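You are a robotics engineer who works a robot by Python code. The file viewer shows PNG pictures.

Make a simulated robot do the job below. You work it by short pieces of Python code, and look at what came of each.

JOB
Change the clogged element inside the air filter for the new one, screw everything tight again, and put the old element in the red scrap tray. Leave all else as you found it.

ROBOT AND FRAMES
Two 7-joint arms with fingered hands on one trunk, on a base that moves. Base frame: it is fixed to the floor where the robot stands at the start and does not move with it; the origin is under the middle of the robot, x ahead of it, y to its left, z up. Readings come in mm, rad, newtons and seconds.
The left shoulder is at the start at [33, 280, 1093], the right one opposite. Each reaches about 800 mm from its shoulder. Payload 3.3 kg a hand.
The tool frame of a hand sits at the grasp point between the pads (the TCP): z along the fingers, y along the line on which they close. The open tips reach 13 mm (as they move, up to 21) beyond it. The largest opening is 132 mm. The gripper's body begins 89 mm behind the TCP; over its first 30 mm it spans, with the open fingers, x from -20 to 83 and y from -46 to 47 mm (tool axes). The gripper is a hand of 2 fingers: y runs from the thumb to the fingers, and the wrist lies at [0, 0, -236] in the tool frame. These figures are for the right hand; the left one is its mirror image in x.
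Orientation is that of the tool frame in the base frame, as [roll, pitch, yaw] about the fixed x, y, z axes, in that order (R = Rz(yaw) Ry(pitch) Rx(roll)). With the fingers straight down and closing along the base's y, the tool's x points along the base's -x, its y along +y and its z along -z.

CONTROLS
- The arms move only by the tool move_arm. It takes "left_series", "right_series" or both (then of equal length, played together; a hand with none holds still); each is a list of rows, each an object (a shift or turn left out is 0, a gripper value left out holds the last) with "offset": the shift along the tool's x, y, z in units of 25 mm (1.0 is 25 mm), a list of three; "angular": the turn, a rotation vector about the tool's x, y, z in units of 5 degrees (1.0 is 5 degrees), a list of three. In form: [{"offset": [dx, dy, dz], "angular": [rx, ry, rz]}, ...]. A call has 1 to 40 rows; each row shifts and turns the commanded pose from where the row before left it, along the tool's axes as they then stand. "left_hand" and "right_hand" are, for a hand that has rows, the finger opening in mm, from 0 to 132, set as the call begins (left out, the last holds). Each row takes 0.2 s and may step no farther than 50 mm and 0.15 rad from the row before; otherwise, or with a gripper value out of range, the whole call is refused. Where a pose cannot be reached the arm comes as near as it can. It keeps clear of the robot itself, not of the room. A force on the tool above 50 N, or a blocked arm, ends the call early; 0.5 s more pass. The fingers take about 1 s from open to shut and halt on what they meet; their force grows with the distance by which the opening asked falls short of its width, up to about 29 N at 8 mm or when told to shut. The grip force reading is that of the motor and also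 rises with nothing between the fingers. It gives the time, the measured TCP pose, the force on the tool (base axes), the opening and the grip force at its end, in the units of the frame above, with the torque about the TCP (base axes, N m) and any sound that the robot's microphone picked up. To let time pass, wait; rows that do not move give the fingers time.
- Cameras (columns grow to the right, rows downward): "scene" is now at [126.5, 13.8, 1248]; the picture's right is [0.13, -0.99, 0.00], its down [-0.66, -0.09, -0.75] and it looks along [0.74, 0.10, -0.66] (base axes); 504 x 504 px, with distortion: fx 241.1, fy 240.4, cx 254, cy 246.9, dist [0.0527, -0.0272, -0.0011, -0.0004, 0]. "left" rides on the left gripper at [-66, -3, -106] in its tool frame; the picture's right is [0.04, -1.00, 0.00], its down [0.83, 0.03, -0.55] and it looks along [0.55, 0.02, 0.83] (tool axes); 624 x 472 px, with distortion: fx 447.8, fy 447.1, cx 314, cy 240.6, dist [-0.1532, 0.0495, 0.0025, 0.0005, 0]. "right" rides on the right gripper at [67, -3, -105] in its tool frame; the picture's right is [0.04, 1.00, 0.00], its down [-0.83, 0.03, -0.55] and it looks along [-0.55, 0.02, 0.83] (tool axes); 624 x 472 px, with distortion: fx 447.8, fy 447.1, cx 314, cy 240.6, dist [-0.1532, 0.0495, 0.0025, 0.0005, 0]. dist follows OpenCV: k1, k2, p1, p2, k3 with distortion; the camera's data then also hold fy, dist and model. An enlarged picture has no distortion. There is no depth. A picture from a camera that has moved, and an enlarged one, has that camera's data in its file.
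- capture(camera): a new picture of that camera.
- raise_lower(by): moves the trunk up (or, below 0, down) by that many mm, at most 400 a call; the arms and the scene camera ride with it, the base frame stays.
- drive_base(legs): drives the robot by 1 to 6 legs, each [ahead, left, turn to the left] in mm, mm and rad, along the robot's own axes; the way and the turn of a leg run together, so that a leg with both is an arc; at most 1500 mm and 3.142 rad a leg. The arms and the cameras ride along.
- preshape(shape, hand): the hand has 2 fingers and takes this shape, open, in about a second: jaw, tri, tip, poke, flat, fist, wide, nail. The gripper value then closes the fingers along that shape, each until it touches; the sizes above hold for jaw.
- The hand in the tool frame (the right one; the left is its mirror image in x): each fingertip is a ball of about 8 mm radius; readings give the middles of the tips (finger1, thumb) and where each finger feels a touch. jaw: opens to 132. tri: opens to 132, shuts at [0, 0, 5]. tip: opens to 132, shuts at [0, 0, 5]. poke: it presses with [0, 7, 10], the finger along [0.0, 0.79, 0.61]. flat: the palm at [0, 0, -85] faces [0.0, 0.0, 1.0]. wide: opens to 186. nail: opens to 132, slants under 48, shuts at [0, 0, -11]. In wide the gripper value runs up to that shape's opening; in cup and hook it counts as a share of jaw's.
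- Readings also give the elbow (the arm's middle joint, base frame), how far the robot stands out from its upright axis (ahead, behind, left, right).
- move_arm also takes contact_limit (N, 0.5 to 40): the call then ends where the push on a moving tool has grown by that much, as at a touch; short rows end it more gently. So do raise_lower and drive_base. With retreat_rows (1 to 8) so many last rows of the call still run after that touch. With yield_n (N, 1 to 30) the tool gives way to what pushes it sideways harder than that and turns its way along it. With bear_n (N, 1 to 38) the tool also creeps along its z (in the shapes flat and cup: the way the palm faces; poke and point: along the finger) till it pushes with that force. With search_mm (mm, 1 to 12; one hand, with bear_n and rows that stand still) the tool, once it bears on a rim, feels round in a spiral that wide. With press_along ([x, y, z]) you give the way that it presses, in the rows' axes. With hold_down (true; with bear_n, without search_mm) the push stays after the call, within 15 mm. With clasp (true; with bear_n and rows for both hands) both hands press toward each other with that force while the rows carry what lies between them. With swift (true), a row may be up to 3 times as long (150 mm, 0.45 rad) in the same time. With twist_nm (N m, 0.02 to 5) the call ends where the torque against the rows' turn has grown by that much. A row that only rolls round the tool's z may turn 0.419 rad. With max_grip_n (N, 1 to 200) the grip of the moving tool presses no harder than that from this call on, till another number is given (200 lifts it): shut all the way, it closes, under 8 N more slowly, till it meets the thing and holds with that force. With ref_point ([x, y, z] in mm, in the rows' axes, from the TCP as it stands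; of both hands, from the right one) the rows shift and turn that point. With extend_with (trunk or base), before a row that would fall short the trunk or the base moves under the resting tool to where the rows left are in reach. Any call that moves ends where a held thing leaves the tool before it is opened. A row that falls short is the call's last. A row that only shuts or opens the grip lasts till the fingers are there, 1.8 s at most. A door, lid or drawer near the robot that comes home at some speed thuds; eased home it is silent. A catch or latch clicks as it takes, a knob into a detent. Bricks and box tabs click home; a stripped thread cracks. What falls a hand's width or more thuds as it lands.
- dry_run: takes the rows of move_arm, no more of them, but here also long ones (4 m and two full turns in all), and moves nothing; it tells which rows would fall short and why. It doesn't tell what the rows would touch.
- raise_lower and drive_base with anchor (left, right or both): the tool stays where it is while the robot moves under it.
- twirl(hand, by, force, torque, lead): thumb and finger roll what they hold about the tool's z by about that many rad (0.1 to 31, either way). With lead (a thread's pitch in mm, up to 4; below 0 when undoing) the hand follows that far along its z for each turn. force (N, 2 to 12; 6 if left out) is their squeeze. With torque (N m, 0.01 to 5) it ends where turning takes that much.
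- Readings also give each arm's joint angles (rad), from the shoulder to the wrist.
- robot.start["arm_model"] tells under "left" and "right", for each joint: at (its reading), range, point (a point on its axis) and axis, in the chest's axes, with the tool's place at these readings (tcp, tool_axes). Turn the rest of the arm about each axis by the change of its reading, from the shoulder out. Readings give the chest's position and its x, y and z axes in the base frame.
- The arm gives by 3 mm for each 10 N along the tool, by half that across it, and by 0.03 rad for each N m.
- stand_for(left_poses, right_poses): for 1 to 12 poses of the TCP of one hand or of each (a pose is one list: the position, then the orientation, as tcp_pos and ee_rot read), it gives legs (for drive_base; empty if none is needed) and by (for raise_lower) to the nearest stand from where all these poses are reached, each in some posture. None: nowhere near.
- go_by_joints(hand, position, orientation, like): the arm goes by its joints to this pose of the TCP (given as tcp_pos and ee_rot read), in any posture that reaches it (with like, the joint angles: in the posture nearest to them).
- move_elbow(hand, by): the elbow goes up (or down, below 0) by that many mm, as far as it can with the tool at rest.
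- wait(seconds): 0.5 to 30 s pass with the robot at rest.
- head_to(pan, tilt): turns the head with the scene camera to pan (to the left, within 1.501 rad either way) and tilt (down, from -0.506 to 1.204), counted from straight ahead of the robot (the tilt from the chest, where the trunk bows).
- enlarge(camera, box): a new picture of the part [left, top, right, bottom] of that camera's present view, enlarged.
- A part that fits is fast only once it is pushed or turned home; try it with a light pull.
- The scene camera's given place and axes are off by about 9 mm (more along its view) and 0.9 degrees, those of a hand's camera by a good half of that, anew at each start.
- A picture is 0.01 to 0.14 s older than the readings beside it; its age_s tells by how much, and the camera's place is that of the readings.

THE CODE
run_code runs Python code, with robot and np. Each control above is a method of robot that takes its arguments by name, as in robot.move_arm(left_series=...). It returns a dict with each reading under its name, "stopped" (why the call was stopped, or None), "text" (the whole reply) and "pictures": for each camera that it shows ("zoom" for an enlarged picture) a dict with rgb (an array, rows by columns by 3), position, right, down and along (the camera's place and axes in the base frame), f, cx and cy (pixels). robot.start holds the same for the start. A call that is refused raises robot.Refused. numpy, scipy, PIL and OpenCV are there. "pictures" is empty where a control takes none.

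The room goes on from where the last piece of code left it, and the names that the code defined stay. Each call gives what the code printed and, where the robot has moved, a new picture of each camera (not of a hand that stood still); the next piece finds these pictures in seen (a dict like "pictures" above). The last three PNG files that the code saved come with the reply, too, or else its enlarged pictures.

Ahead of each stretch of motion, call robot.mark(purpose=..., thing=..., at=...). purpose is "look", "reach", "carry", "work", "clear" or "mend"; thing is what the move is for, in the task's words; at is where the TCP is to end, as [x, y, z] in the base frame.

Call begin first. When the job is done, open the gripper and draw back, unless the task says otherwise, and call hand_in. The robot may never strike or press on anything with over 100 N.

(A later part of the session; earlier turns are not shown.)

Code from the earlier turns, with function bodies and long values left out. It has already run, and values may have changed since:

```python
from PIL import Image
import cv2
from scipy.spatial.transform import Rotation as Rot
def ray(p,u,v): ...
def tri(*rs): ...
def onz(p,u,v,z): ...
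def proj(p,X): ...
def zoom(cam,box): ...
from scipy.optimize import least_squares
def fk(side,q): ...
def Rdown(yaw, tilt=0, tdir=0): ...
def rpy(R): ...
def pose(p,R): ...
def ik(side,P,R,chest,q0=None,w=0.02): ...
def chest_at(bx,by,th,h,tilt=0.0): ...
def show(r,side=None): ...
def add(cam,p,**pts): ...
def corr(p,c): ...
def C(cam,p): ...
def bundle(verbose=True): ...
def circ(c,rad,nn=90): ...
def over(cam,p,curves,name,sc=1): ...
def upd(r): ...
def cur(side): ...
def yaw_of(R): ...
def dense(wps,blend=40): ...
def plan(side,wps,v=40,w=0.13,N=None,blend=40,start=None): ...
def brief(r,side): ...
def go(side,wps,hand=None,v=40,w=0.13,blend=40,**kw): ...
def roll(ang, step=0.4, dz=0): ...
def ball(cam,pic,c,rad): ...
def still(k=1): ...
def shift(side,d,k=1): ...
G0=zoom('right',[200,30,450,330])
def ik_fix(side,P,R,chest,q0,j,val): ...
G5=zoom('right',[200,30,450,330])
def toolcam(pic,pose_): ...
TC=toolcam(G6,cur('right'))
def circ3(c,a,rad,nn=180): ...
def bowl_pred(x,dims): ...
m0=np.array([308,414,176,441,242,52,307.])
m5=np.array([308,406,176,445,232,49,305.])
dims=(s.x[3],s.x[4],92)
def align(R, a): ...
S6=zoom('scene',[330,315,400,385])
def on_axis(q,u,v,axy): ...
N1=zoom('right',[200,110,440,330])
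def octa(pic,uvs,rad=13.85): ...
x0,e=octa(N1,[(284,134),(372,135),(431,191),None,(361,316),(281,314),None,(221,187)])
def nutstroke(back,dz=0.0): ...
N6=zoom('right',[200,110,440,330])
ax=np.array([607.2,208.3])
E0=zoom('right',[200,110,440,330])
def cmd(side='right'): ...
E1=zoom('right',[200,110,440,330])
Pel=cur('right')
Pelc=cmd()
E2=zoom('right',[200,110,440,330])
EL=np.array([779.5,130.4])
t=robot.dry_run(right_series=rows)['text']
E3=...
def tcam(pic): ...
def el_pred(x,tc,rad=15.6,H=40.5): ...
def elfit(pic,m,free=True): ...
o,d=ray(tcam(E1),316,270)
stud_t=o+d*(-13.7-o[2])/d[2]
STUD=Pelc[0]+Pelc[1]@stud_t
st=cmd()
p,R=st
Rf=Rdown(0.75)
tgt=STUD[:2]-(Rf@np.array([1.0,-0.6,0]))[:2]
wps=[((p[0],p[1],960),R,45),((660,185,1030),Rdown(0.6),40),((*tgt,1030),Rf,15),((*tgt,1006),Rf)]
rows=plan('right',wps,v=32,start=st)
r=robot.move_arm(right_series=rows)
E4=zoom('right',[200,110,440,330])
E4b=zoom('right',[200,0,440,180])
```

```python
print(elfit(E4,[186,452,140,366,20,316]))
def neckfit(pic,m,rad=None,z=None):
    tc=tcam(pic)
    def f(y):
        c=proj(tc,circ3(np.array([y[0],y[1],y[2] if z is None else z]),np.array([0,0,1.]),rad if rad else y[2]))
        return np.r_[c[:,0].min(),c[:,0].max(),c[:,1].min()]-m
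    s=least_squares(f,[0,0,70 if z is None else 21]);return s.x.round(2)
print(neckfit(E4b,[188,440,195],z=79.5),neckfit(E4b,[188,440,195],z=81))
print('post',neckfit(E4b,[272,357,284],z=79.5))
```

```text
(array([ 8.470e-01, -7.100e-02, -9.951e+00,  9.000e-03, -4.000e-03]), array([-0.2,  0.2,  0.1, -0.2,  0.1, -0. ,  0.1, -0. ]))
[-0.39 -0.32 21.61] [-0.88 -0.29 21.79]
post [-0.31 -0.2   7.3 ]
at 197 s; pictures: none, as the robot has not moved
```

```python
rows=[{'offset':[-0.7/25,0,4/25],'angular':[0,0,0]} for _ in range(2)]+[{'offset':[0,0,4.5/25],'angular':[0,0,0]} for _ in range(10)]
r=robot.move_arm(right_series=rows,contact_limit=5);brief(r,'right')
E5=zoom('right',[200,110,440,330]);S10=zoom('scene',[330,305,410,385])
```

```text
t=199.6 stop=stopped in row 12 (right hand): the force on the tool changed by as much as was asked; the commanded pose now lies on the row's line, as far along as the tool got pos=[607.  208.2 958.7] yaw=0.746 z=[-0.004  0.001 -1.   ] F=[0.2, 0.2, 0.8] T=[-0.02, 0.0, -0.02] open=25.4 grip=10.1 q=[2.124, 0.257, -1.963, 1.955, -1.148, 0.379, -2.091]
   > right_touch: [[-0.6, 14.7, 5.0], [1.2, -13.9, 5.1]]
   > right joints allow a turn about the tool's z of: [5.061, -0.873]
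   > stops so far: 1
   > stopped in row 12 (right hand): the force on the tool changed by as much as was asked; the commanded pose now lies on the row's line, as far along as the tool got
at 200 s; pictures: scene, right, 182_zoom.png, 183_zoom.png
```

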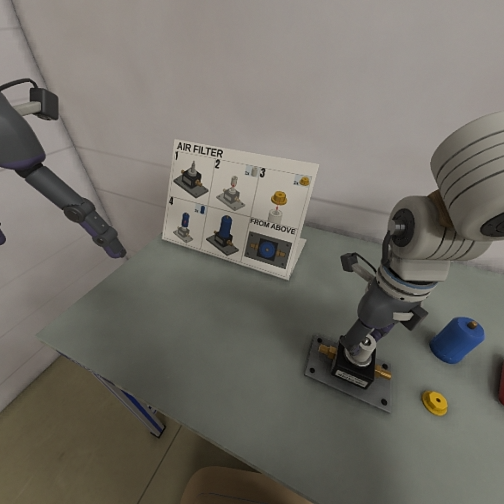

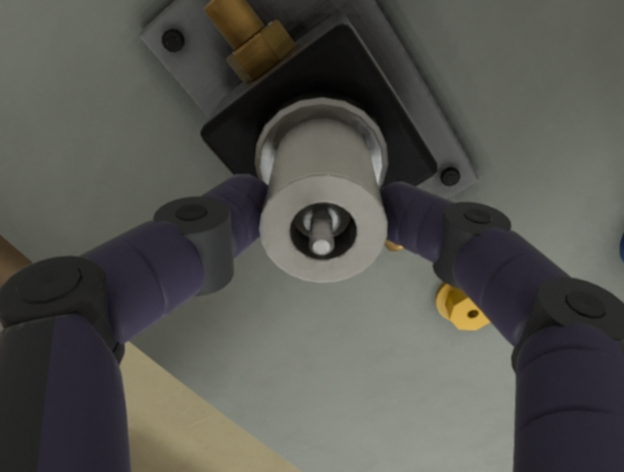

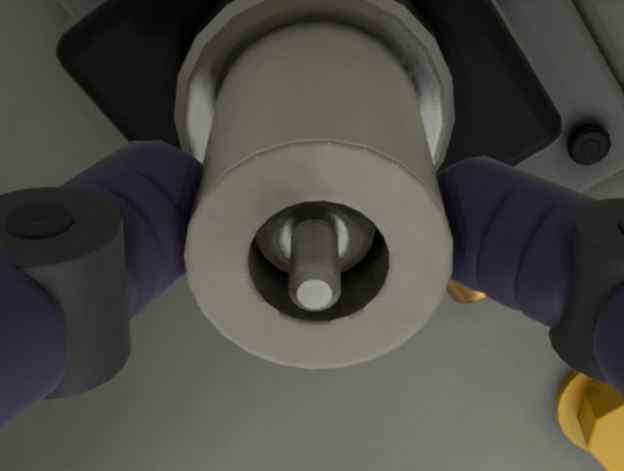

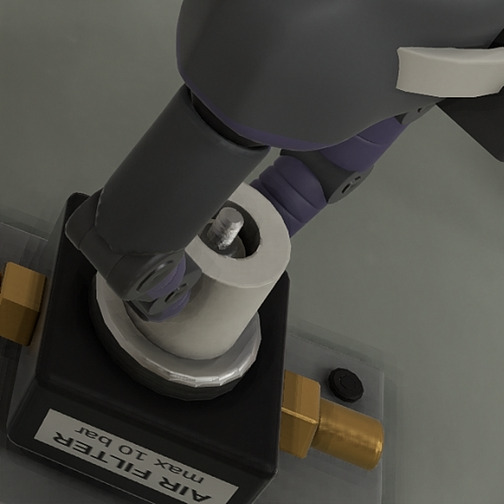

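```python
Pseat=cmd();print(Pseat[0])
o,d=ray(tcam(E5),314.5,294);stud_t=o+d*(-16-o[2])/d[2];print(stud_t,Pseat[0]+Pseat[1]@stud_t);STUD2=Pseat[0]+Pseat[1]@stud_t
robot.mark(purpose='clear',thing='new element',at=[607,208,1010])
r=robot.move_arm(right_series=still(1),right_hand=54);brief(r,'right')
st=cmd();p,R=st;Rn=Rdown(0.745)
wps=[((p[0],p[1],1015),R,22),((595,110,1010),Rn,45),((589.2,64.5,950),Rn,35),((589.2,64.5,870.5),Rn)]
robot.mark(purpose='reach',thing='nut',at=[589,64.5,870.5])
r=robot.move_arm(right_series=plan('right',wps,v=30,start=st));brief(r,'right')
N7=zoom('right',[200,110,440,330]);S11=zoom('scene',[330,315,400,385])
```

```text
[605.76496576 208.83622895 957.55187216]
[  0.32136261  -0.57054757 -16.        ] [605.67626277 209.45285798 973.55314395]
t=200.8 stop=None pos=[606.5 208.4 958.5] yaw=0.746 z=[-0.005  0.003 -1.   ] F=[0.8, -0.5, 0.0] T=[0.0, 0.0, 0.01] open=54.0 grip=0.1 q=[2.122, 0.255, -1.962, 1.955, -1.148, 0.379, -2.091]
   > left_mean force: [0.09, -0.01, -0.02]
   > right_mean force: [-0.09, -0.05, 0.35]
   > right joints allow a turn about the tool's z of: [5.061, -0.873]
   > stops so far: 1
t=204.4 stop=None pos=[590.6  65.1 871.1] yaw=0.747 z=[ 0.003 -0.003 -1.   ] F=[0.3, 0.2, -0.4] T=[-0.02, -0.02, 0.03] open=54.1 grip=0.1 q=[1.988, 0.703, -2.178, 2.215, -1.122, 0.028, -2.342]
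   > right joints allow a turn about the tool's z of: [5.236, -0.698]
   > stops so far: 1
at 204 s; pictures: scene, right, 195_zoom.png, 196_zoom.png
```

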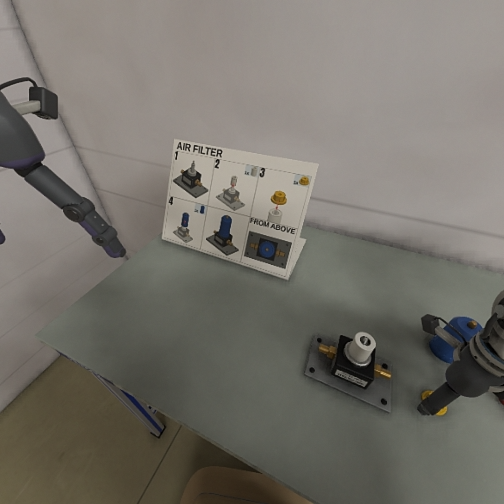

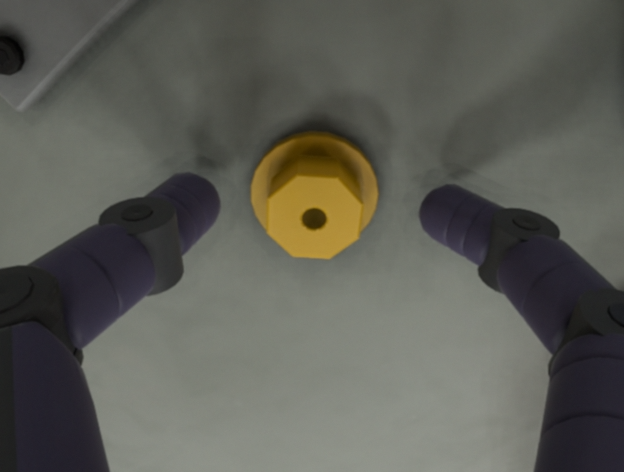

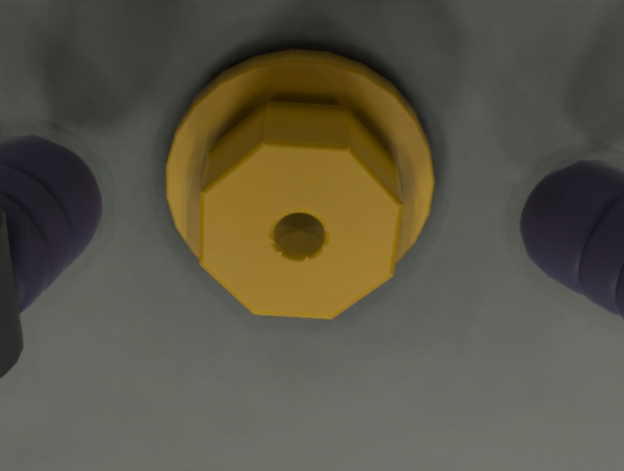

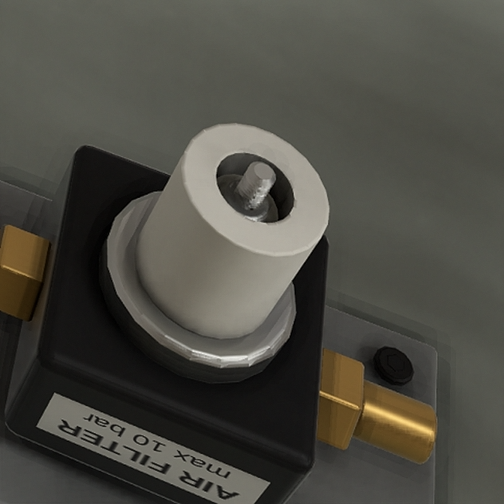

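```python
r=robot.move_arm(right_series=[{'offset':[-0.5/25,-1.8/25,0.2/25],'angular':[0,0,0.2]}]+still(1),right_hand=12,max_grip_n=14);brief(r,'right')
st=cmd();p,R=st;Yw=1.40;Rw=Rdown(Yw)
SX=np.array([606.3,209.3])
wps=[((p[0],p[1],950),R,35),((597,130,1020),Rdown(1.1),40),((*SX,1020),Rw,15),((*SX,994),Rw)]
robot.mark(purpose='carry',thing='nut',at=[606.3,209.3,988])
r=robot.move_arm(right_series=plan('right',wps,v=30,start=st));brief(r,'right');print(cmd()[0])
N8=zoom('right',[200,110,440,330]);N8b=zoom('right',[220,40,420,190]);S12=zoom('scene',[330,305,410,385])
```

```text
t=205.3 stop=None pos=[589.9  66.5 870.4] yaw=0.729 z=[ 0.004 -0.003 -1.   ] F=[0.5, 0.3, -0.6] T=[0.02, -0.03, -0.01] open=22.0 grip=14.2 q=[1.984, 0.702, -2.176, 2.224, -1.124, 0.024, -2.316]
   > right_touch: [[-0.3, 12.6, 5.0], [0.1, -12.7, 5.0]]
   > right joints allow a turn about the tool's z of: [5.236, -0.698]
   > stops so far: 1
t=208.8 stop=None pos=[604.6 210.5 992.6] yaw=1.401 z=[ 0.002  0.003 -1.   ] F=[-0.4, -0.5, -0.2] T=[-0.01, 0.0, -0.01] open=21.8 grip=14.1 q=[2.213, 0.262, -1.93, 1.951, -1.169, 0.476, -2.745]
   > right_touch: [[0.2, 14.4, 4.8], [-0.2, -12.3, 4.3]]
   > right joints allow a turn about the tool's z of: [5.76, -0.349]
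   > stops so far: 1
[605.81419171 209.50824177 993.75111294]
at 209 s; pictures: scene, right, 208_zoom.png, 209_zoom.png, 210_zoom.png
```

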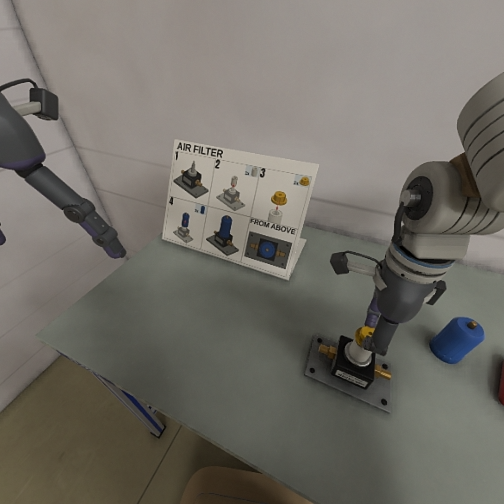

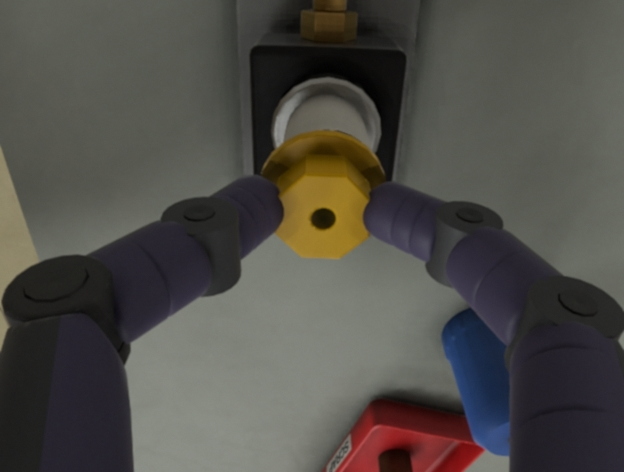

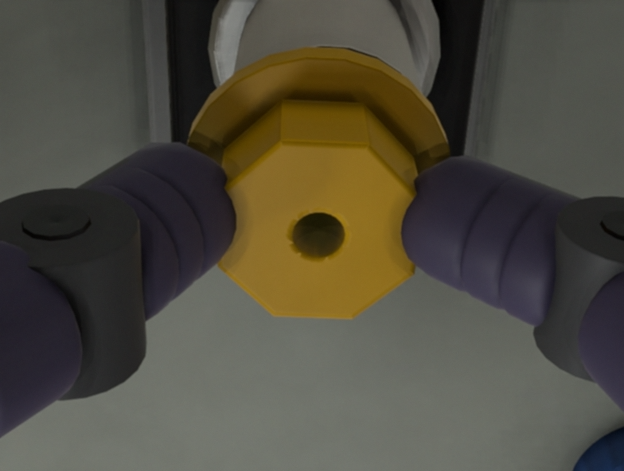

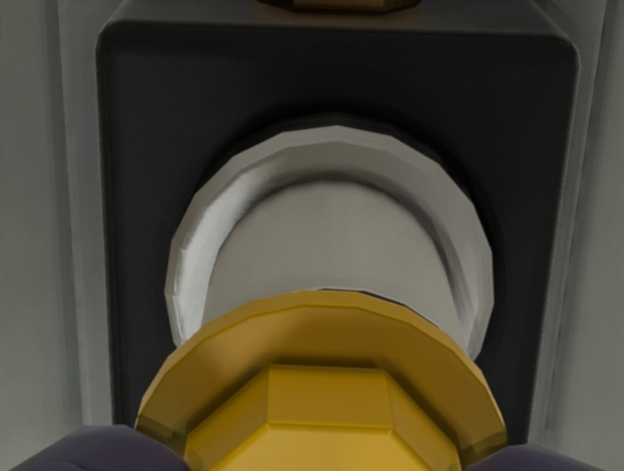

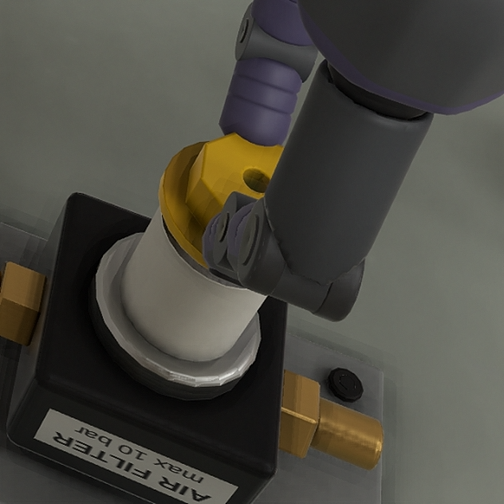

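```python
def nutfit(pic,uvs,flange_top,hole):
    tc=tcam(pic)
    def f(x):
        R=Rot.from_rotvec([x[4],x[5],0]).as_matrix();a=x[3]+np.arange(8)*np.pi/4
        P=x[:3]+np.c_[13.85*np.cos(a),13.85*np.sin(a),np.zeros(8)]@R.T
        uv=proj(tc,P);res=[uv[i]-np.array(u) for i,u in enumerate(uvs) if u is not None]
        fl=proj(tc,circ3(x[:3]+R[:,2]*15,R[:,2],18.6))
        return np.r_[np.concatenate(res),2*(proj(tc,x[:3])[0]-hole),2*(fl[:,1].min()-flange_top),x[4:]*20]
    s=least_squares(f,[0,0,-2,-0.4,0,0]);return s.x.round(3),np.abs(s.fun).max().round(1)
print('on table',nutfit(N6,[(278,137),(366,140),(419,198),(410,272),(347,316),(268,310),(212,259),(216,186)],42,(314.5,231)))
print('tight',nutfit(N1,[(284,134),(372,135),(431,191),None,(361,316),(281,314),None,(221,187)],39,(324,228)))
print('now',nutfit(N8,[(280,143),(370,146),(417,192),None,(352,319),(275,316),None,None][:2]+[None,None,(352,319),(275,316)],47,(318.5,235.5)))
print('neck',neckfit(N8b,[165,494,125],rad=21.6),neckfit(N8b,[165,494,125],z=67.3))
```

```text
on table (array([ 3.410e-01, -5.240e-01, -1.708e+00, -3.700e-01, -1.000e-03,
        3.800e-02]), np.float64(3.4))
tight (array([ 1.544,  0.618, -3.249, -0.414,  0.008,  0.012]), np.float64(2.3))
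now (array([-0.011,  0.026, -2.451, -0.39 ,  0.013,  0.048]), np.float64(1.6))
neck [-0.33  1.58 66.5 ] [-0.61  1.61 21.7 ]
at 209 s; pictures: none, as the robot has not moved
```

```python
rows=[{'offset':[-0.5/25,1.5/25,2/25],'angular':[0,0,0]}]+[{'offset':[0,0,1.3/25],'angular':[0,0,0]} for _ in range(6)]
r=robot.move_arm(right_series=rows,contact_limit=2.5);brief(r,'right');print(cmd()[0])
N9=zoom('right',[200,110,440,330]);N9b=zoom('right',[220,40,420,190]);S12=zoom('scene',[330,305,410,385])
```

```text
t=210.4 stop=stopped in row 5 (right hand): the force on the tool changed by as much as was asked; the commanded pose now lies on the row's line, as far along as the tool got pos=[605.8 210.1 988.8] yaw=1.401 z=[ 0.002  0.003 -1.   ] F=[-2.4, 2.2, -0.7] T=[0.02, -0.03, 0.05] open=21.9 grip=13.8 q=[2.201, 0.262, -1.939, 1.946, -1.166, 0.464, -2.752]
   > right_touch: [[-0.2, 13.4, 4.8], [0.7, -12.9, 4.6]]
   > right joints allow a turn about the tool's z of: [5.76, -0.349]
   > stops so far: 1
   > stopped in row 5 (right hand): the force on the tool changed by as much as was asked; the commanded pose now lies on the row's line, as far along as the tool got
[606.64945105 208.68502821 989.25057404]
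at 210 s; pictures: scene, right, 217_zoom.png, 218_zoom.png, 219_zoom.png
```

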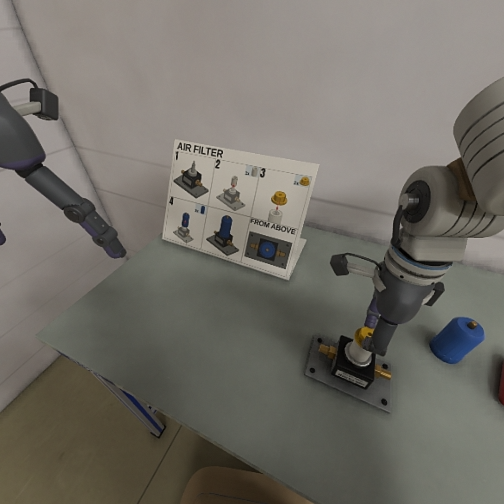

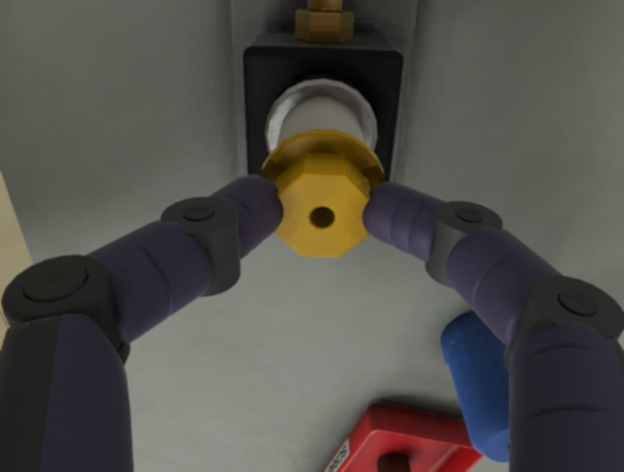

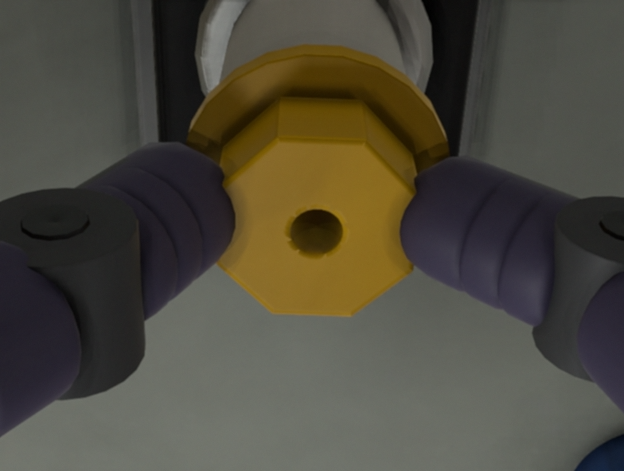

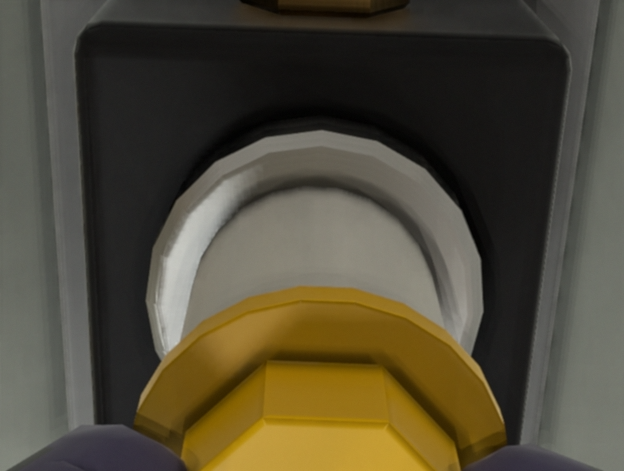

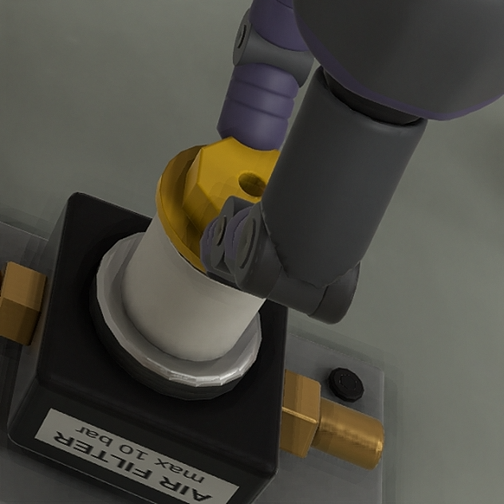

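```python
robot.mark(purpose='work',thing='nut',at=[606.3,209,982])
r=robot.move_arm(right_series=roll(7*np.pi/4,step=0.33,dz=0.9),bear_n=3,twist_nm=0.25);brief(r,'right');print(cmd()[0])
N10=zoom('right',[200,110,440,330]);N10b=zoom('right',[220,40,420,190]);S12=zoom('scene',[330,305,410,385])
```

```text
t=214.4 stop=None pos=[606.  208.8 987.5] yaw=2.188 z=[-0.    -0.003 -1.   ] F=[-1.0, 1.5, 3.2] T=[-0.01, -0.02, 0.05] open=21.8 grip=14.3 q=[1.988, 0.297, -1.649, 1.906, -1.482, 0.361, 2.681]
   > right_touch: [[-0.2, 12.1, 5.2], [0.6, -12.7, 3.7]]
   > right joints allow a turn about the tool's z of: [0.175, -5.76]
   > stops so far: 1
[606.38488466 208.42458708 986.49958529]
at 214 s; pictures: scene, right, 226_zoom.png, 227_zoom.png, 228_zoom.png
```

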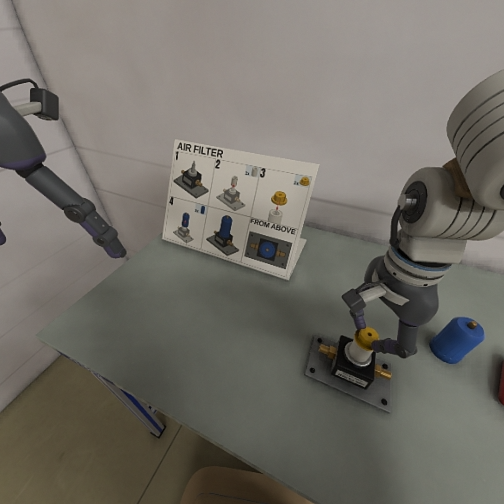

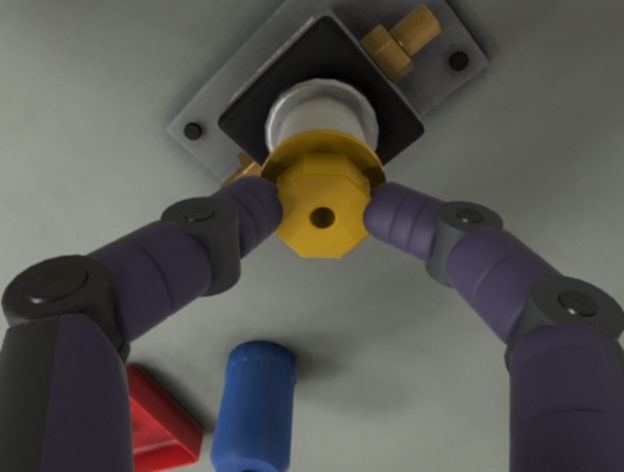

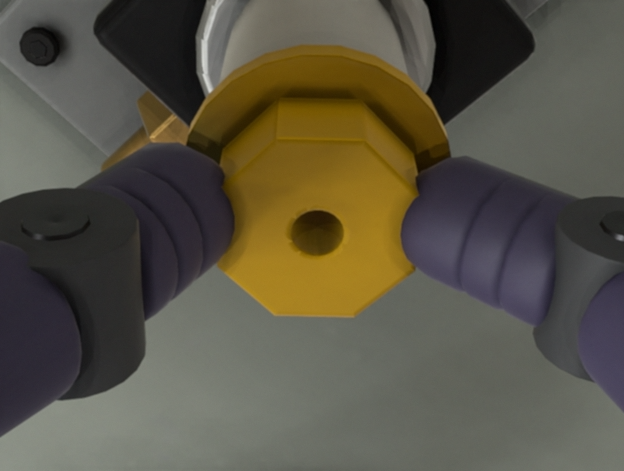

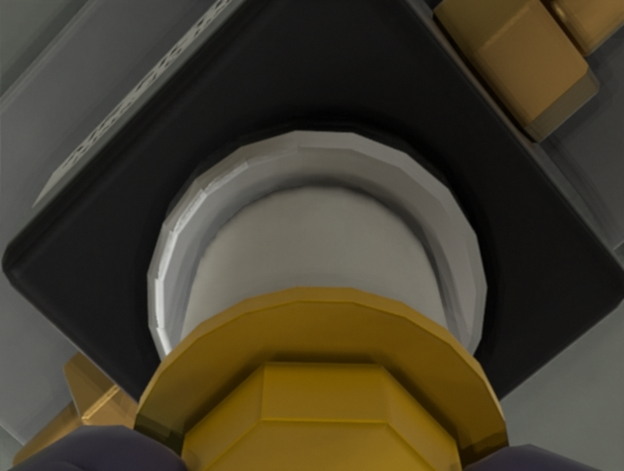

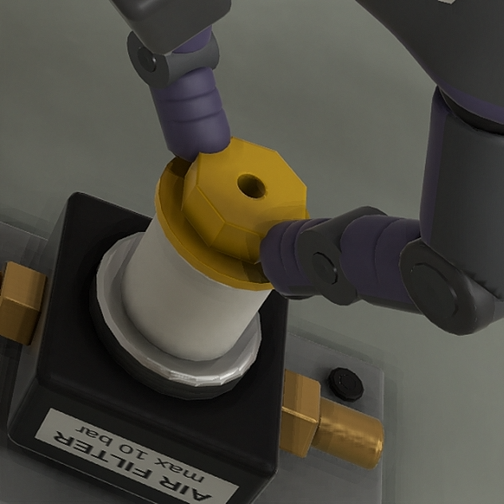

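```python
r=robot.move_arm(right_series=[{'offset':[0,0,-2.4/25],'angular':[0,0,0]}]+still(3));brief(r,'right')
```

```text
t=215.2 stop=None pos=[606.7 209.  988. ] yaw=2.188 z=[-0.001 -0.001 -1.   ] F=[-1.9, 2.9, -3.0] T=[0.05, -0.01, 0.02] open=21.7 grip=13.8 q=[1.993, 0.298, -1.653, 1.908, -1.478, 0.365, 2.683]
   > left_mean force: [-0.12, 0.14, 0.02]
   > right_mean force: [-1.89, 3.24, -3.16]
   > right_touch: [[0.0, 12.6, 4.8], [0.0, -12.7, 3.5]]
   > right joints allow a turn about the tool's z of: [0.175, -5.76]
   > stops so far: 1
at 215 s; pictures: scene
```

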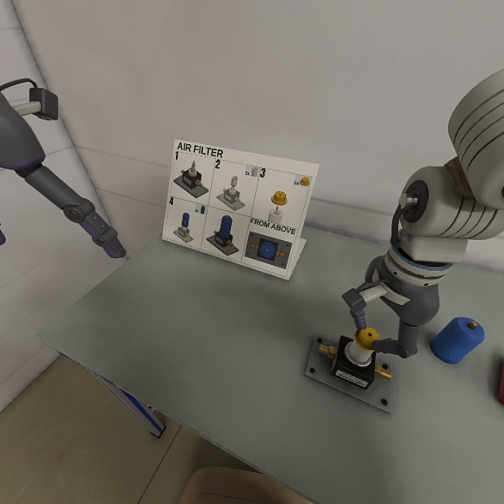

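```python
non=[5.498]
def onstroke(dz=0.0,dxy=(0,0),step=0.38,tw=0.25,ang=7*np.pi/4,back=7*np.pi/4):
    first=shift('right',(dxy[0],dxy[1],0))
    r=robot.move_arm(right_series=first+roll(-back,step=0.41,dz=dz),right_hand=42);upd(r)
    r=robot.move_arm(right_series=still(1),right_hand=12,max_grip_n=14);upd(r);p0,R0_=cur('right');print('grip',p0,round(yaw_of(R0_),3),r['right_opening'],r.get('right_touch'),r.get('right_mean force'))
    r=robot.move_arm(right_series=roll(ang,step=step,dz=ang/2/np.pi),twist_nm=tw);brief(r,'right')
    non.append((yaw_of(R0_)-yaw_of(cur('right')[1]))%(2*np.pi));print('total',sum(non))
    return r
r=onstroke(dz=1.2,dxy=(-0.3,0.5))
for k in range(3):
    if r['stopped']:break
    r=onstroke()
N11=zoom('right',[200,110,440,330]);S13=zoom('scene',[330,305,410,385])
```

```text
grip [606.8 208.6 987.8] 1.394 22.1 [[-0.2, 13.2, 4.8], [-0.1, -11.8, 3.8]] [0.15, 0.2, 0.12]
t=225.2 stop=None pos=[604.7 208.9 986.1] yaw=2.180 z=[ 0.004  0.001 -1.   ] F=[3.3, -0.2, 0.2] T=[0.0, 0.0, 0.02] open=22.1 grip=13.9 q=[2.136, 0.281, -1.85, 1.943, -1.265, 0.431, 2.733]
   > right_touch: [[0.8, 13.0, 4.9], [0.3, -12.6, 4.3]]
   > right joints allow a turn about the tool's z of: [0.175, -5.934]
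   > stops so far: 1
total 10.995185307179586
grip [606.7 208.2 985.7] 1.399 23.6 [[-0.5, 13.1, 4.5], [0.3, -13.1, 4.6]] [0.07, 0.05, 0.01]
t=234.3 stop=None pos=[606.8 208.7 984.8] yaw=2.187 z=[ 0.001 -0.003 -1.   ] F=[1.1, 0.7, 0.6] T=[-0.01, 0.0, 0.04] open=21.3 grip=14.3 q=[2.138, 0.271, -1.868, 1.936, -1.251, 0.429, 2.731]
   > right_touch: [[0.3, 13.4, 4.0], [-0.2, -13.0, 5.2]]
   > right joints allow a turn about the tool's z of: [0.175, -5.934]
   > stops so far: 1
total 16.490370614359172
grip [607.1 208.3 983.3] 1.398 23.1 [[-2.7, 17.6, 9.3], [0.0, -13.0, 4.1]] [0.07, -0.06, 0.02]
t=243.4 stop=None pos=[605.5 207.9 983.2] yaw=2.182 z=[ 0.003 -0.    -1.   ] F=[1.6, -0.5, -0.7] T=[0.04, -0.06, 0.01] open=22.2 grip=13.8 q=[2.138, 0.278, -1.868, 1.946, -1.248, 0.424, 2.74]
   > right_touch: [[-3.2, 16.0, 10.6], [-1.1, -13.3, 3.6]]
   > right joints allow a turn about the tool's z of: [0.175, -5.934]
   > stops so far: 1
total 21.98955592153876
grip [605.2 208.3 982.8] 1.393 24.2 [[0.1, 13.4, 3.5], [0.4, -12.3, 3.5]] [-0.19, 0.0, -0.34]
t=252.6 stop=None pos=[605.5 208.6 982.5] yaw=2.182 z=[ 0.006 -0.002 -1.   ] F=[-0.4, 0.5, 0.1] T=[-0.02, 0.0, 0.05] open=22.5 grip=14.1 q=[2.149, 0.271, -1.89, 1.946, -1.225, 0.424, 2.74]
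   > right_touch: [[-0.3, 12.7, 3.8], [-0.5, -13.5, 4.2]]
   > right joints allow a turn about the tool's z of: [0.175, -5.934]
   > stops so far: 1
total 27.483741228718344
at 253 s; pictures: scene, right, 244_zoom.png, 245_zoom.png
```

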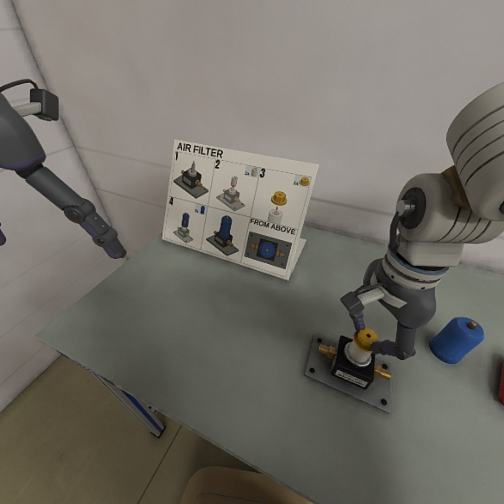

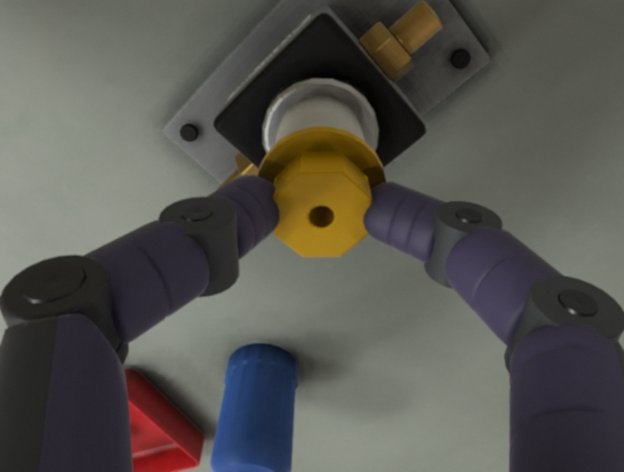

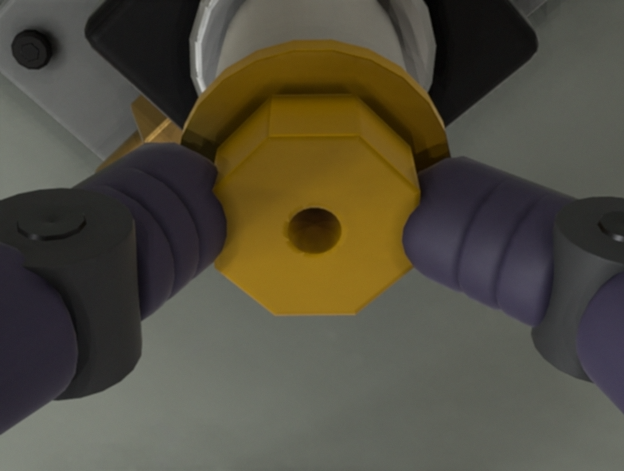

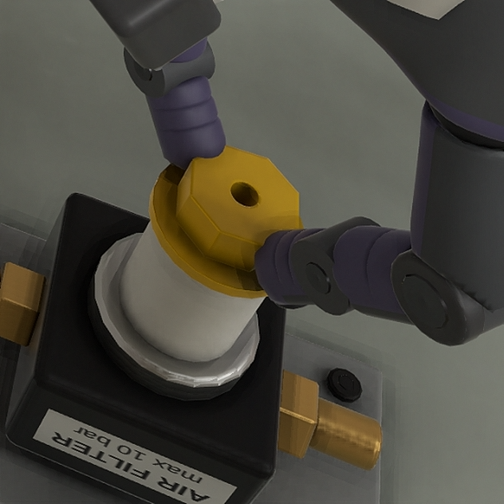

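```python
r=onstroke(dz=-0.4,step=0.2,tw=0.15)
N12=zoom('right',[200,110,440,330]);S14=zoom('scene',[330,305,410,385])
```

```text
grip [607.2 208.  981.3] 1.4 24.5 [[-2.8, 16.1, 9.8], [0.2, -12.8, 4.3]] [-0.08, 0.01, 0.03]
t=264.0 stop=stopped in row 27 (right hand): the torque grew by the amount asked; the commanded pose is now the measured one pos=[607.1 208.8 980.7] yaw=2.755 z=[-0.    -0.001 -1.   ] F=[0.2, -0.4, -0.4] T=[0.02, 0.0, 0.07] open=23.3 grip=13.8 q=[2.155, 0.269, -1.906, 1.946, -1.204, 0.431, 2.173]
   > right_touch: [[-1.1, 13.9, 5.9], [1.0, -13.3, 4.2]]
   > right joints allow a turn about the tool's z of: [0.873, -5.411]
   > stops so far: 1
   > stopped in row 27 (right hand): the torque grew by the amount asked; the commanded pose is now the measured one
total 32.41192653589793
at 264 s; pictures: scene, right, 250_zoom.png, 251_zoom.png
```

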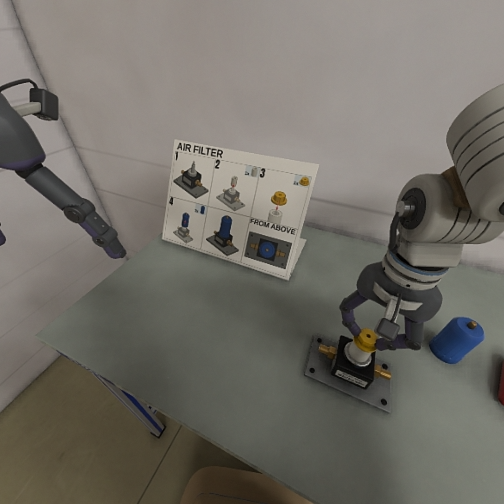

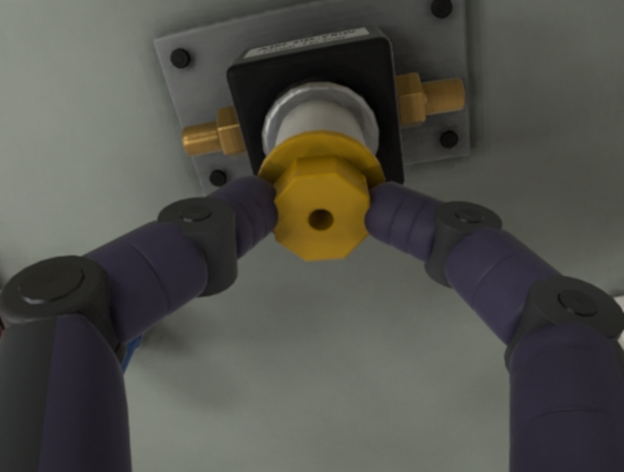

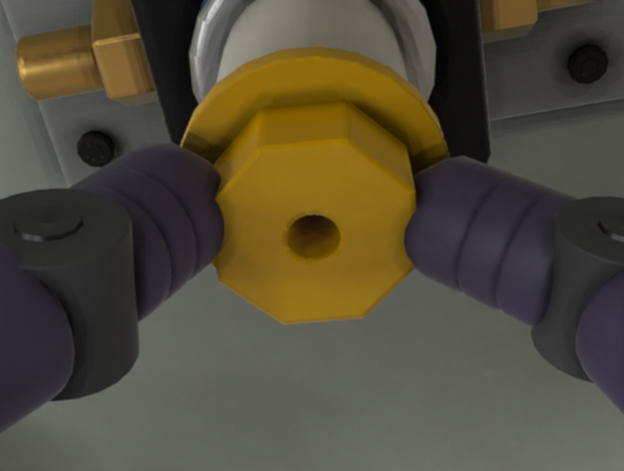

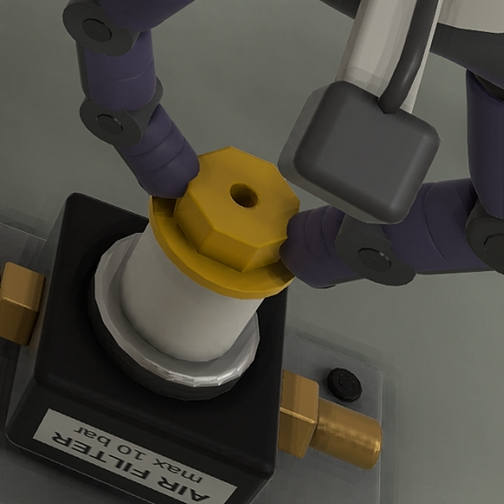

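```python
x,e=octa(N12,[(259,145),(349,140),(413,189),(416,266),(364,319),(286,324),(219,277),(215,200)]);print(x,e,np.degrees(x[3])%45)
print(x0,np.degrees(x0[3])%45)
q=C('scene',S14);print(on_axis(q,243,195,ax),onz(q,345,384,864))
q=C('scene',S6);print(on_axis(q,274,155,ax),onz(q,389.5,369.5,864))
def topview(pic,c,z,half=22,sc=12):
    q=C('right',pic);g=np.linspace(-half,half,2*half*sc);X,Y=np.meshgrid(g,-g)
    P=np.c_[c[0]+X.ravel(),c[1]+Y.ravel(),np.full(X.size,z)];uv=proj(q,P).astype(np.float32).reshape(X.shape+(2,))
    im=cv2.remap(pic['rgb'],uv[...,0],uv[...,1],cv2.INTER_CUBIC);return np.clip(im.astype(float)*1.6,0,255).astype(np.uint8)
Image.fromarray(np.hstack([topview(N1,x0,x0[2]),topview(N12,x,x[2])])).save('a.png')
```

```text
[606.65344239 208.05645573 982.14386516  -3.0077689 ] 6.29426581269621 7.667536139988016
[607.36857815 207.92655166 983.17545393  -1.72915606] 35.92665584131092
[607.4 208.8 983.2] [629.5 141.8 864. ]
[607.2 208.3 983.7] [629.6 141.6 864. ]
at 264 s; pictures: a.png
```

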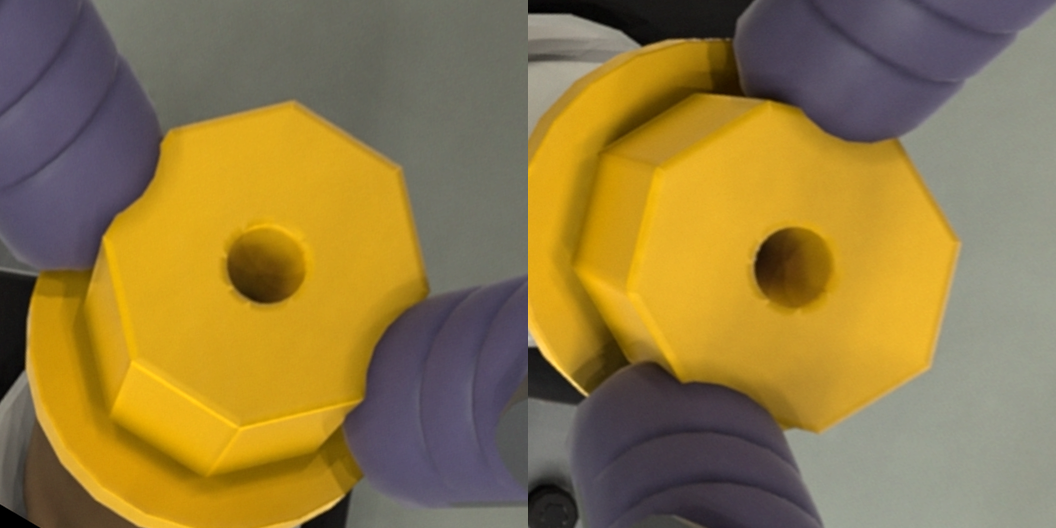

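```python
r=robot.move_arm(right_series=still(1),right_hand=10,max_grip_n=22);brief(r,'right')
r=robot.move_arm(right_series=[{'offset':[0,0,0],'angular':[0,0,0.45]} for _ in range(12)],twist_nm=0.2);brief(r,'right')
N13=zoom('right',[200,110,440,330]);S15=zoom('scene',[330,305,410,385])
```

```text
t=264.5 stop=None pos=[607.1 208.9 980.4] yaw=2.755 z=[-0.    -0.001 -1.   ] F=[-1.3, -0.9, -0.2] T=[-0.05, 0.01, 0.09] open=23.4 grip=22.4 q=[2.155, 0.267, -1.908, 1.946, -1.206, 0.433, 2.171]
   > left_mean force: [0.04, -0.18, 0.03]
   > right_mean force: [-0.34, -0.98, 0.24]
   > right_touch: [[-0.9, 12.0, 4.1], [1.3, -13.2, 3.7]]
   > right joints allow a turn about the tool's z of: [0.873, -5.411]
   > stops so far: 1
t=265.8 stop=stopped in row 4 (right hand): the torque grew by the amount asked; the commanded pose is now the measured one pos=[607.  208.8 980.4] yaw=2.657 z=[-0.003 -0.004 -1.   ] F=[1.1, -1.0, 1.1] T=[-0.04, 0.0, 0.26] open=23.3 grip=22.8 q=[2.147, 0.265, -1.895, 1.939, -1.222, 0.433, 2.264]
   > right_touch: [[-1.0, 13.6, 5.3], [0.2, -13.3, 3.9]]
   > right joints allow a turn about the tool's z of: [0.698, -5.411]
   > stops so far: 1
   > stopped in row 4 (right hand): the torque grew by the amount asked; the commanded pose is now the measured one
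at 266 s; pictures: scene, right, 255_zoom.png, 256_zoom.png
```

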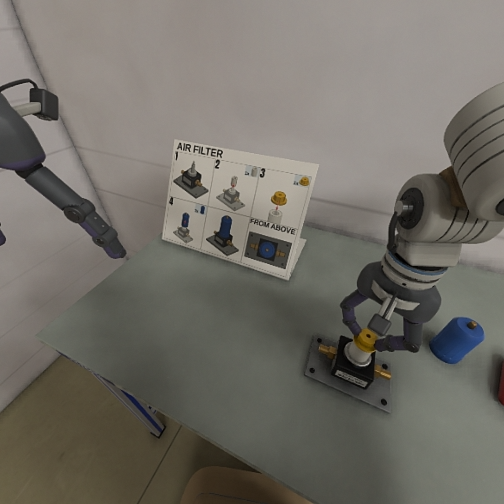

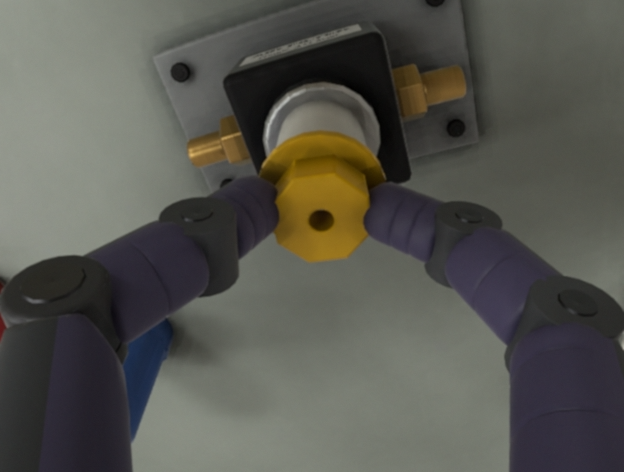

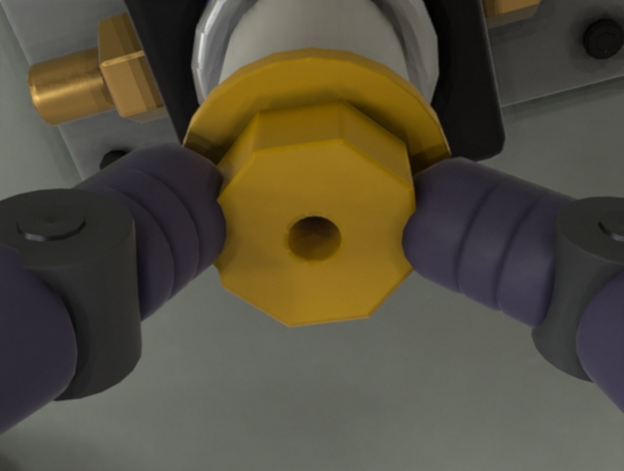

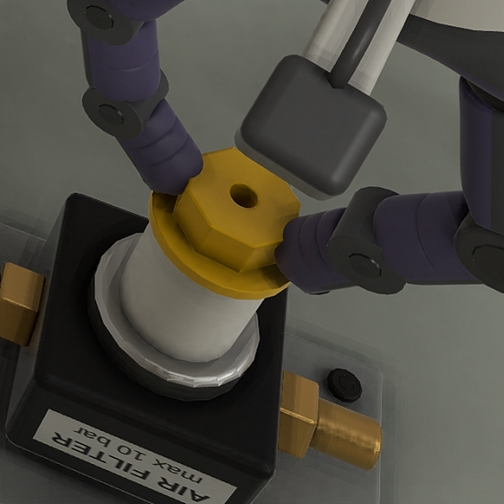

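```python
robot.mark(purpose='clear',thing='nut',at=[607,208,1030])
r=robot.preshape(shape='jaw',hand='right');brief(r,'right')
st=cmd();p,R=st;BW=np.array([700.5,16.3]);Yp=5.25
wps=[((p[0],p[1],1030),Rdown(3.0),25),((655,110,1035),Rdown(4.1),40),((*BW,1010),Rdown(5.0),35),((*BW,919),Rdown(Yp))]
rows=plan('right',wps,v=30,w=0.145,start=st)
t=robot.dry_run(right_series=rows)['text'];print(len(rows),t)
if t.startswith('every row'):
    robot.mark(purpose='reach',thing='air filter bowl',at=[700.5,16.3,919])
    r=robot.move_arm(right_series=rows,right_hand=80,max_grip_n=200);brief(r,'right')
    G9=zoom('right',[200,30,450,360]);S16=zoom('scene',[330,315,400,385])
```

```text
t=266.7 stop=None pos=[606.7 209.7 981.2] yaw=2.650 z=[-0.004 -0.005 -1.   ] F=[-0.1, 0.4, 0.4] T=[0.02, 0.02, -0.04] open=121.7 grip=0.0 q=[2.145, 0.265, -1.895, 1.937, -1.222, 0.431, 2.271]
   > stops so far: 1
21 every row is in reach
right fingertips at the last pose, as now bent (base frame): [[639.0, -21.0, 912.0], [765.0, 55.0, 912.0]]
t=272.3 stop=None pos=[700.8  16.6 916.1] yaw=-1.030 z=[ 0.002  0.008 -1.   ] F=[-0.4, -0.1, -0.2] T=[0.0, 0.03, 0.02] open=79.2 grip=0.0 q=[2.07, 0.686, -2.236, 1.688, -1.175, 0.316, -1.051]
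   > right joints allow a turn about the tool's z of: [4.014, -1.92]
   > stops so far: 1
at 272 s; pictures: scene, right, 265_zoom.png, 266_zoom.png
```

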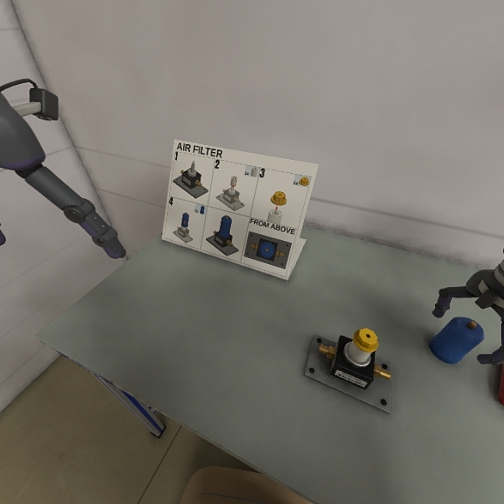

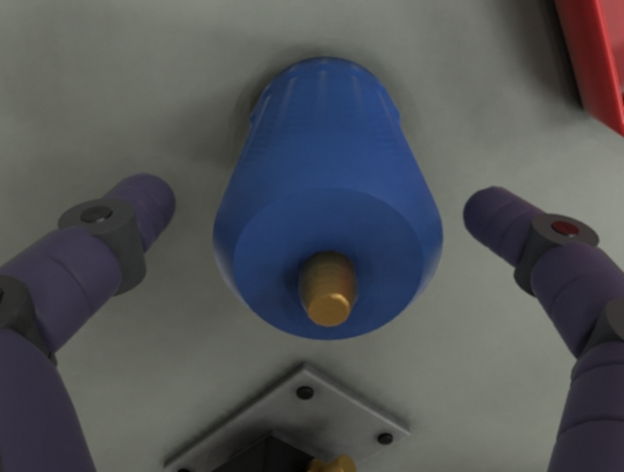

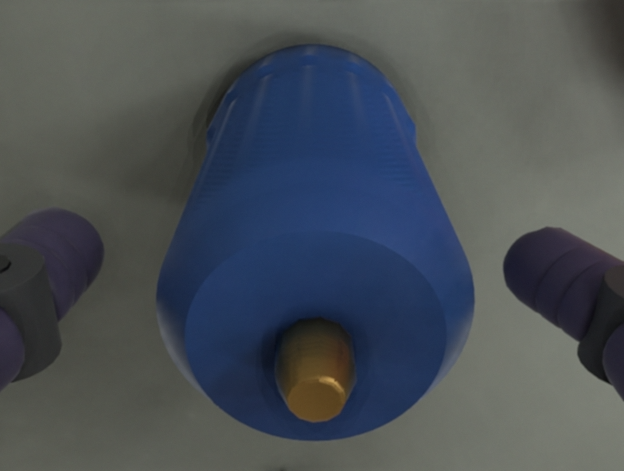

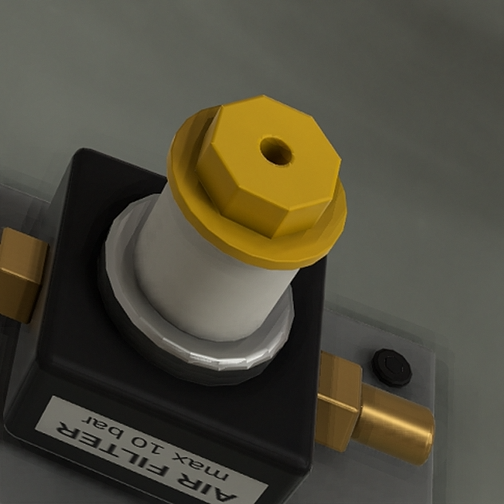

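```python
def bowlfit(pic,m):
    global TC
    keep=TC;TC=tcam(pic)
    s=least_squares(lambda y:bowl_pred(y,dims)-np.array(m,float),[0,0,-22,0,0]);TC=keep
    return s.x.round(3),s.fun.round(1)
print(bowlfit(G9,[316,399,185,447,230,44,311]))
print('ref on thread',bowlfit(G0,m0),bowlfit(G5,m5))
```

```text
(array([ 1.7960e+00,  7.2200e-01, -2.7585e+01, -1.0000e-03,  3.0000e-03]), array([ 0.4,  0.8,  0.3, -0.8, -0.8, -0. ,  0.1]))
ref on thread (array([-4.8800e-01, -1.7700e-01, -1.9925e+01,  0.0000e+00,  4.0000e-03]), array([ 0.2, -0. , -0.1, -0.1,  0. , -0. ,  0.1])) (array([ 1.1910e+00, -1.1300e-01, -2.0472e+01, -1.0000e-02, -1.0000e-03]), array([ 1.9,  0.3, -1. , -1.4, -0.3,  0. ,  0.6]))
at 272 s; pictures: none, as the robot has not moved
```

```python
r=robot.move_arm(right_series=[{'offset':[1.6/25,0.8/25,-2/25],'angular':[0,0,0]}]+still(1),right_hand=30);brief(r,'right')
st=cmd();p,R=st;Rw=Rdown(1.38);SX=np.array([606.5,208.6])
wps=[((p[0],p[1],1030),Rdown(5.75),50),((650,120,1082),Rdown(0.55),40),((*SX,1082),Rdown(1.25),14),((*SX,1054),Rw)]
rows=plan('right',wps,v=30,w=0.145,start=st)
t=robot.dry_run(right_series=rows)['text'];print(len(rows),t)
if t.startswith('every row'):
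    robot.mark(purpose='carry',thing='air filter bowl',at=[606.5,208.6,989])
    r=robot.move_arm(right_series=rows);brief(r,'right');print(cmd()[0])
    G10=zoom('right',[200,30,450,360]);G10b=zoom('right',[240,10,400,130]);S17=zoom('scene',[320,290,420,390])
```

```text
t=273.2 stop=None pos=[701.5  16.  918.6] yaw=-1.030 z=[ 0.002  0.008 -1.   ] F=[0.0, -0.1, 0.7] T=[-0.05, 0.01, 0.03] open=45.5 grip=29.2 q=[2.077, 0.686, -2.236, 1.682, -1.178, 0.323, -1.056]
   > right_touch: [[-1.0, 28.0, 5.9], [0.7, -24.7, 4.7]]
   > right joints allow a turn about the tool's z of: [4.014, -1.92]
   > stops so far: 1
19 every row is in reach
right fingertips at the last pose, as now bent (base frame): [[640.0, 203.0, 1047.0], [576.0, 215.0, 1048.0]]
t=278.2 stop=None pos=[ 606.1  208.9 1052.8] yaw=1.378 z=[-0.004 -0.002 -1.   ] F=[-0.5, 0.2, -1.5] T=[-0.02, 0.03, -0.01] open=46.5 grip=28.7 q=[2.456, 0.222, -2.061, 1.892, -1.038, 0.709, -2.747]
   > right_touch: [[-0.9, 29.2, 5.5], [1.0, -25.2, 4.5]]
   > right joints allow a turn about the tool's z of: [5.76, -0.349]
   > stops so far: 1
[ 606.52465513  209.78736191 1052.6525537 ]
at 278 s; pictures: scene, right, 279_zoom.png, 280_zoom.png, 281_zoom.png
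```

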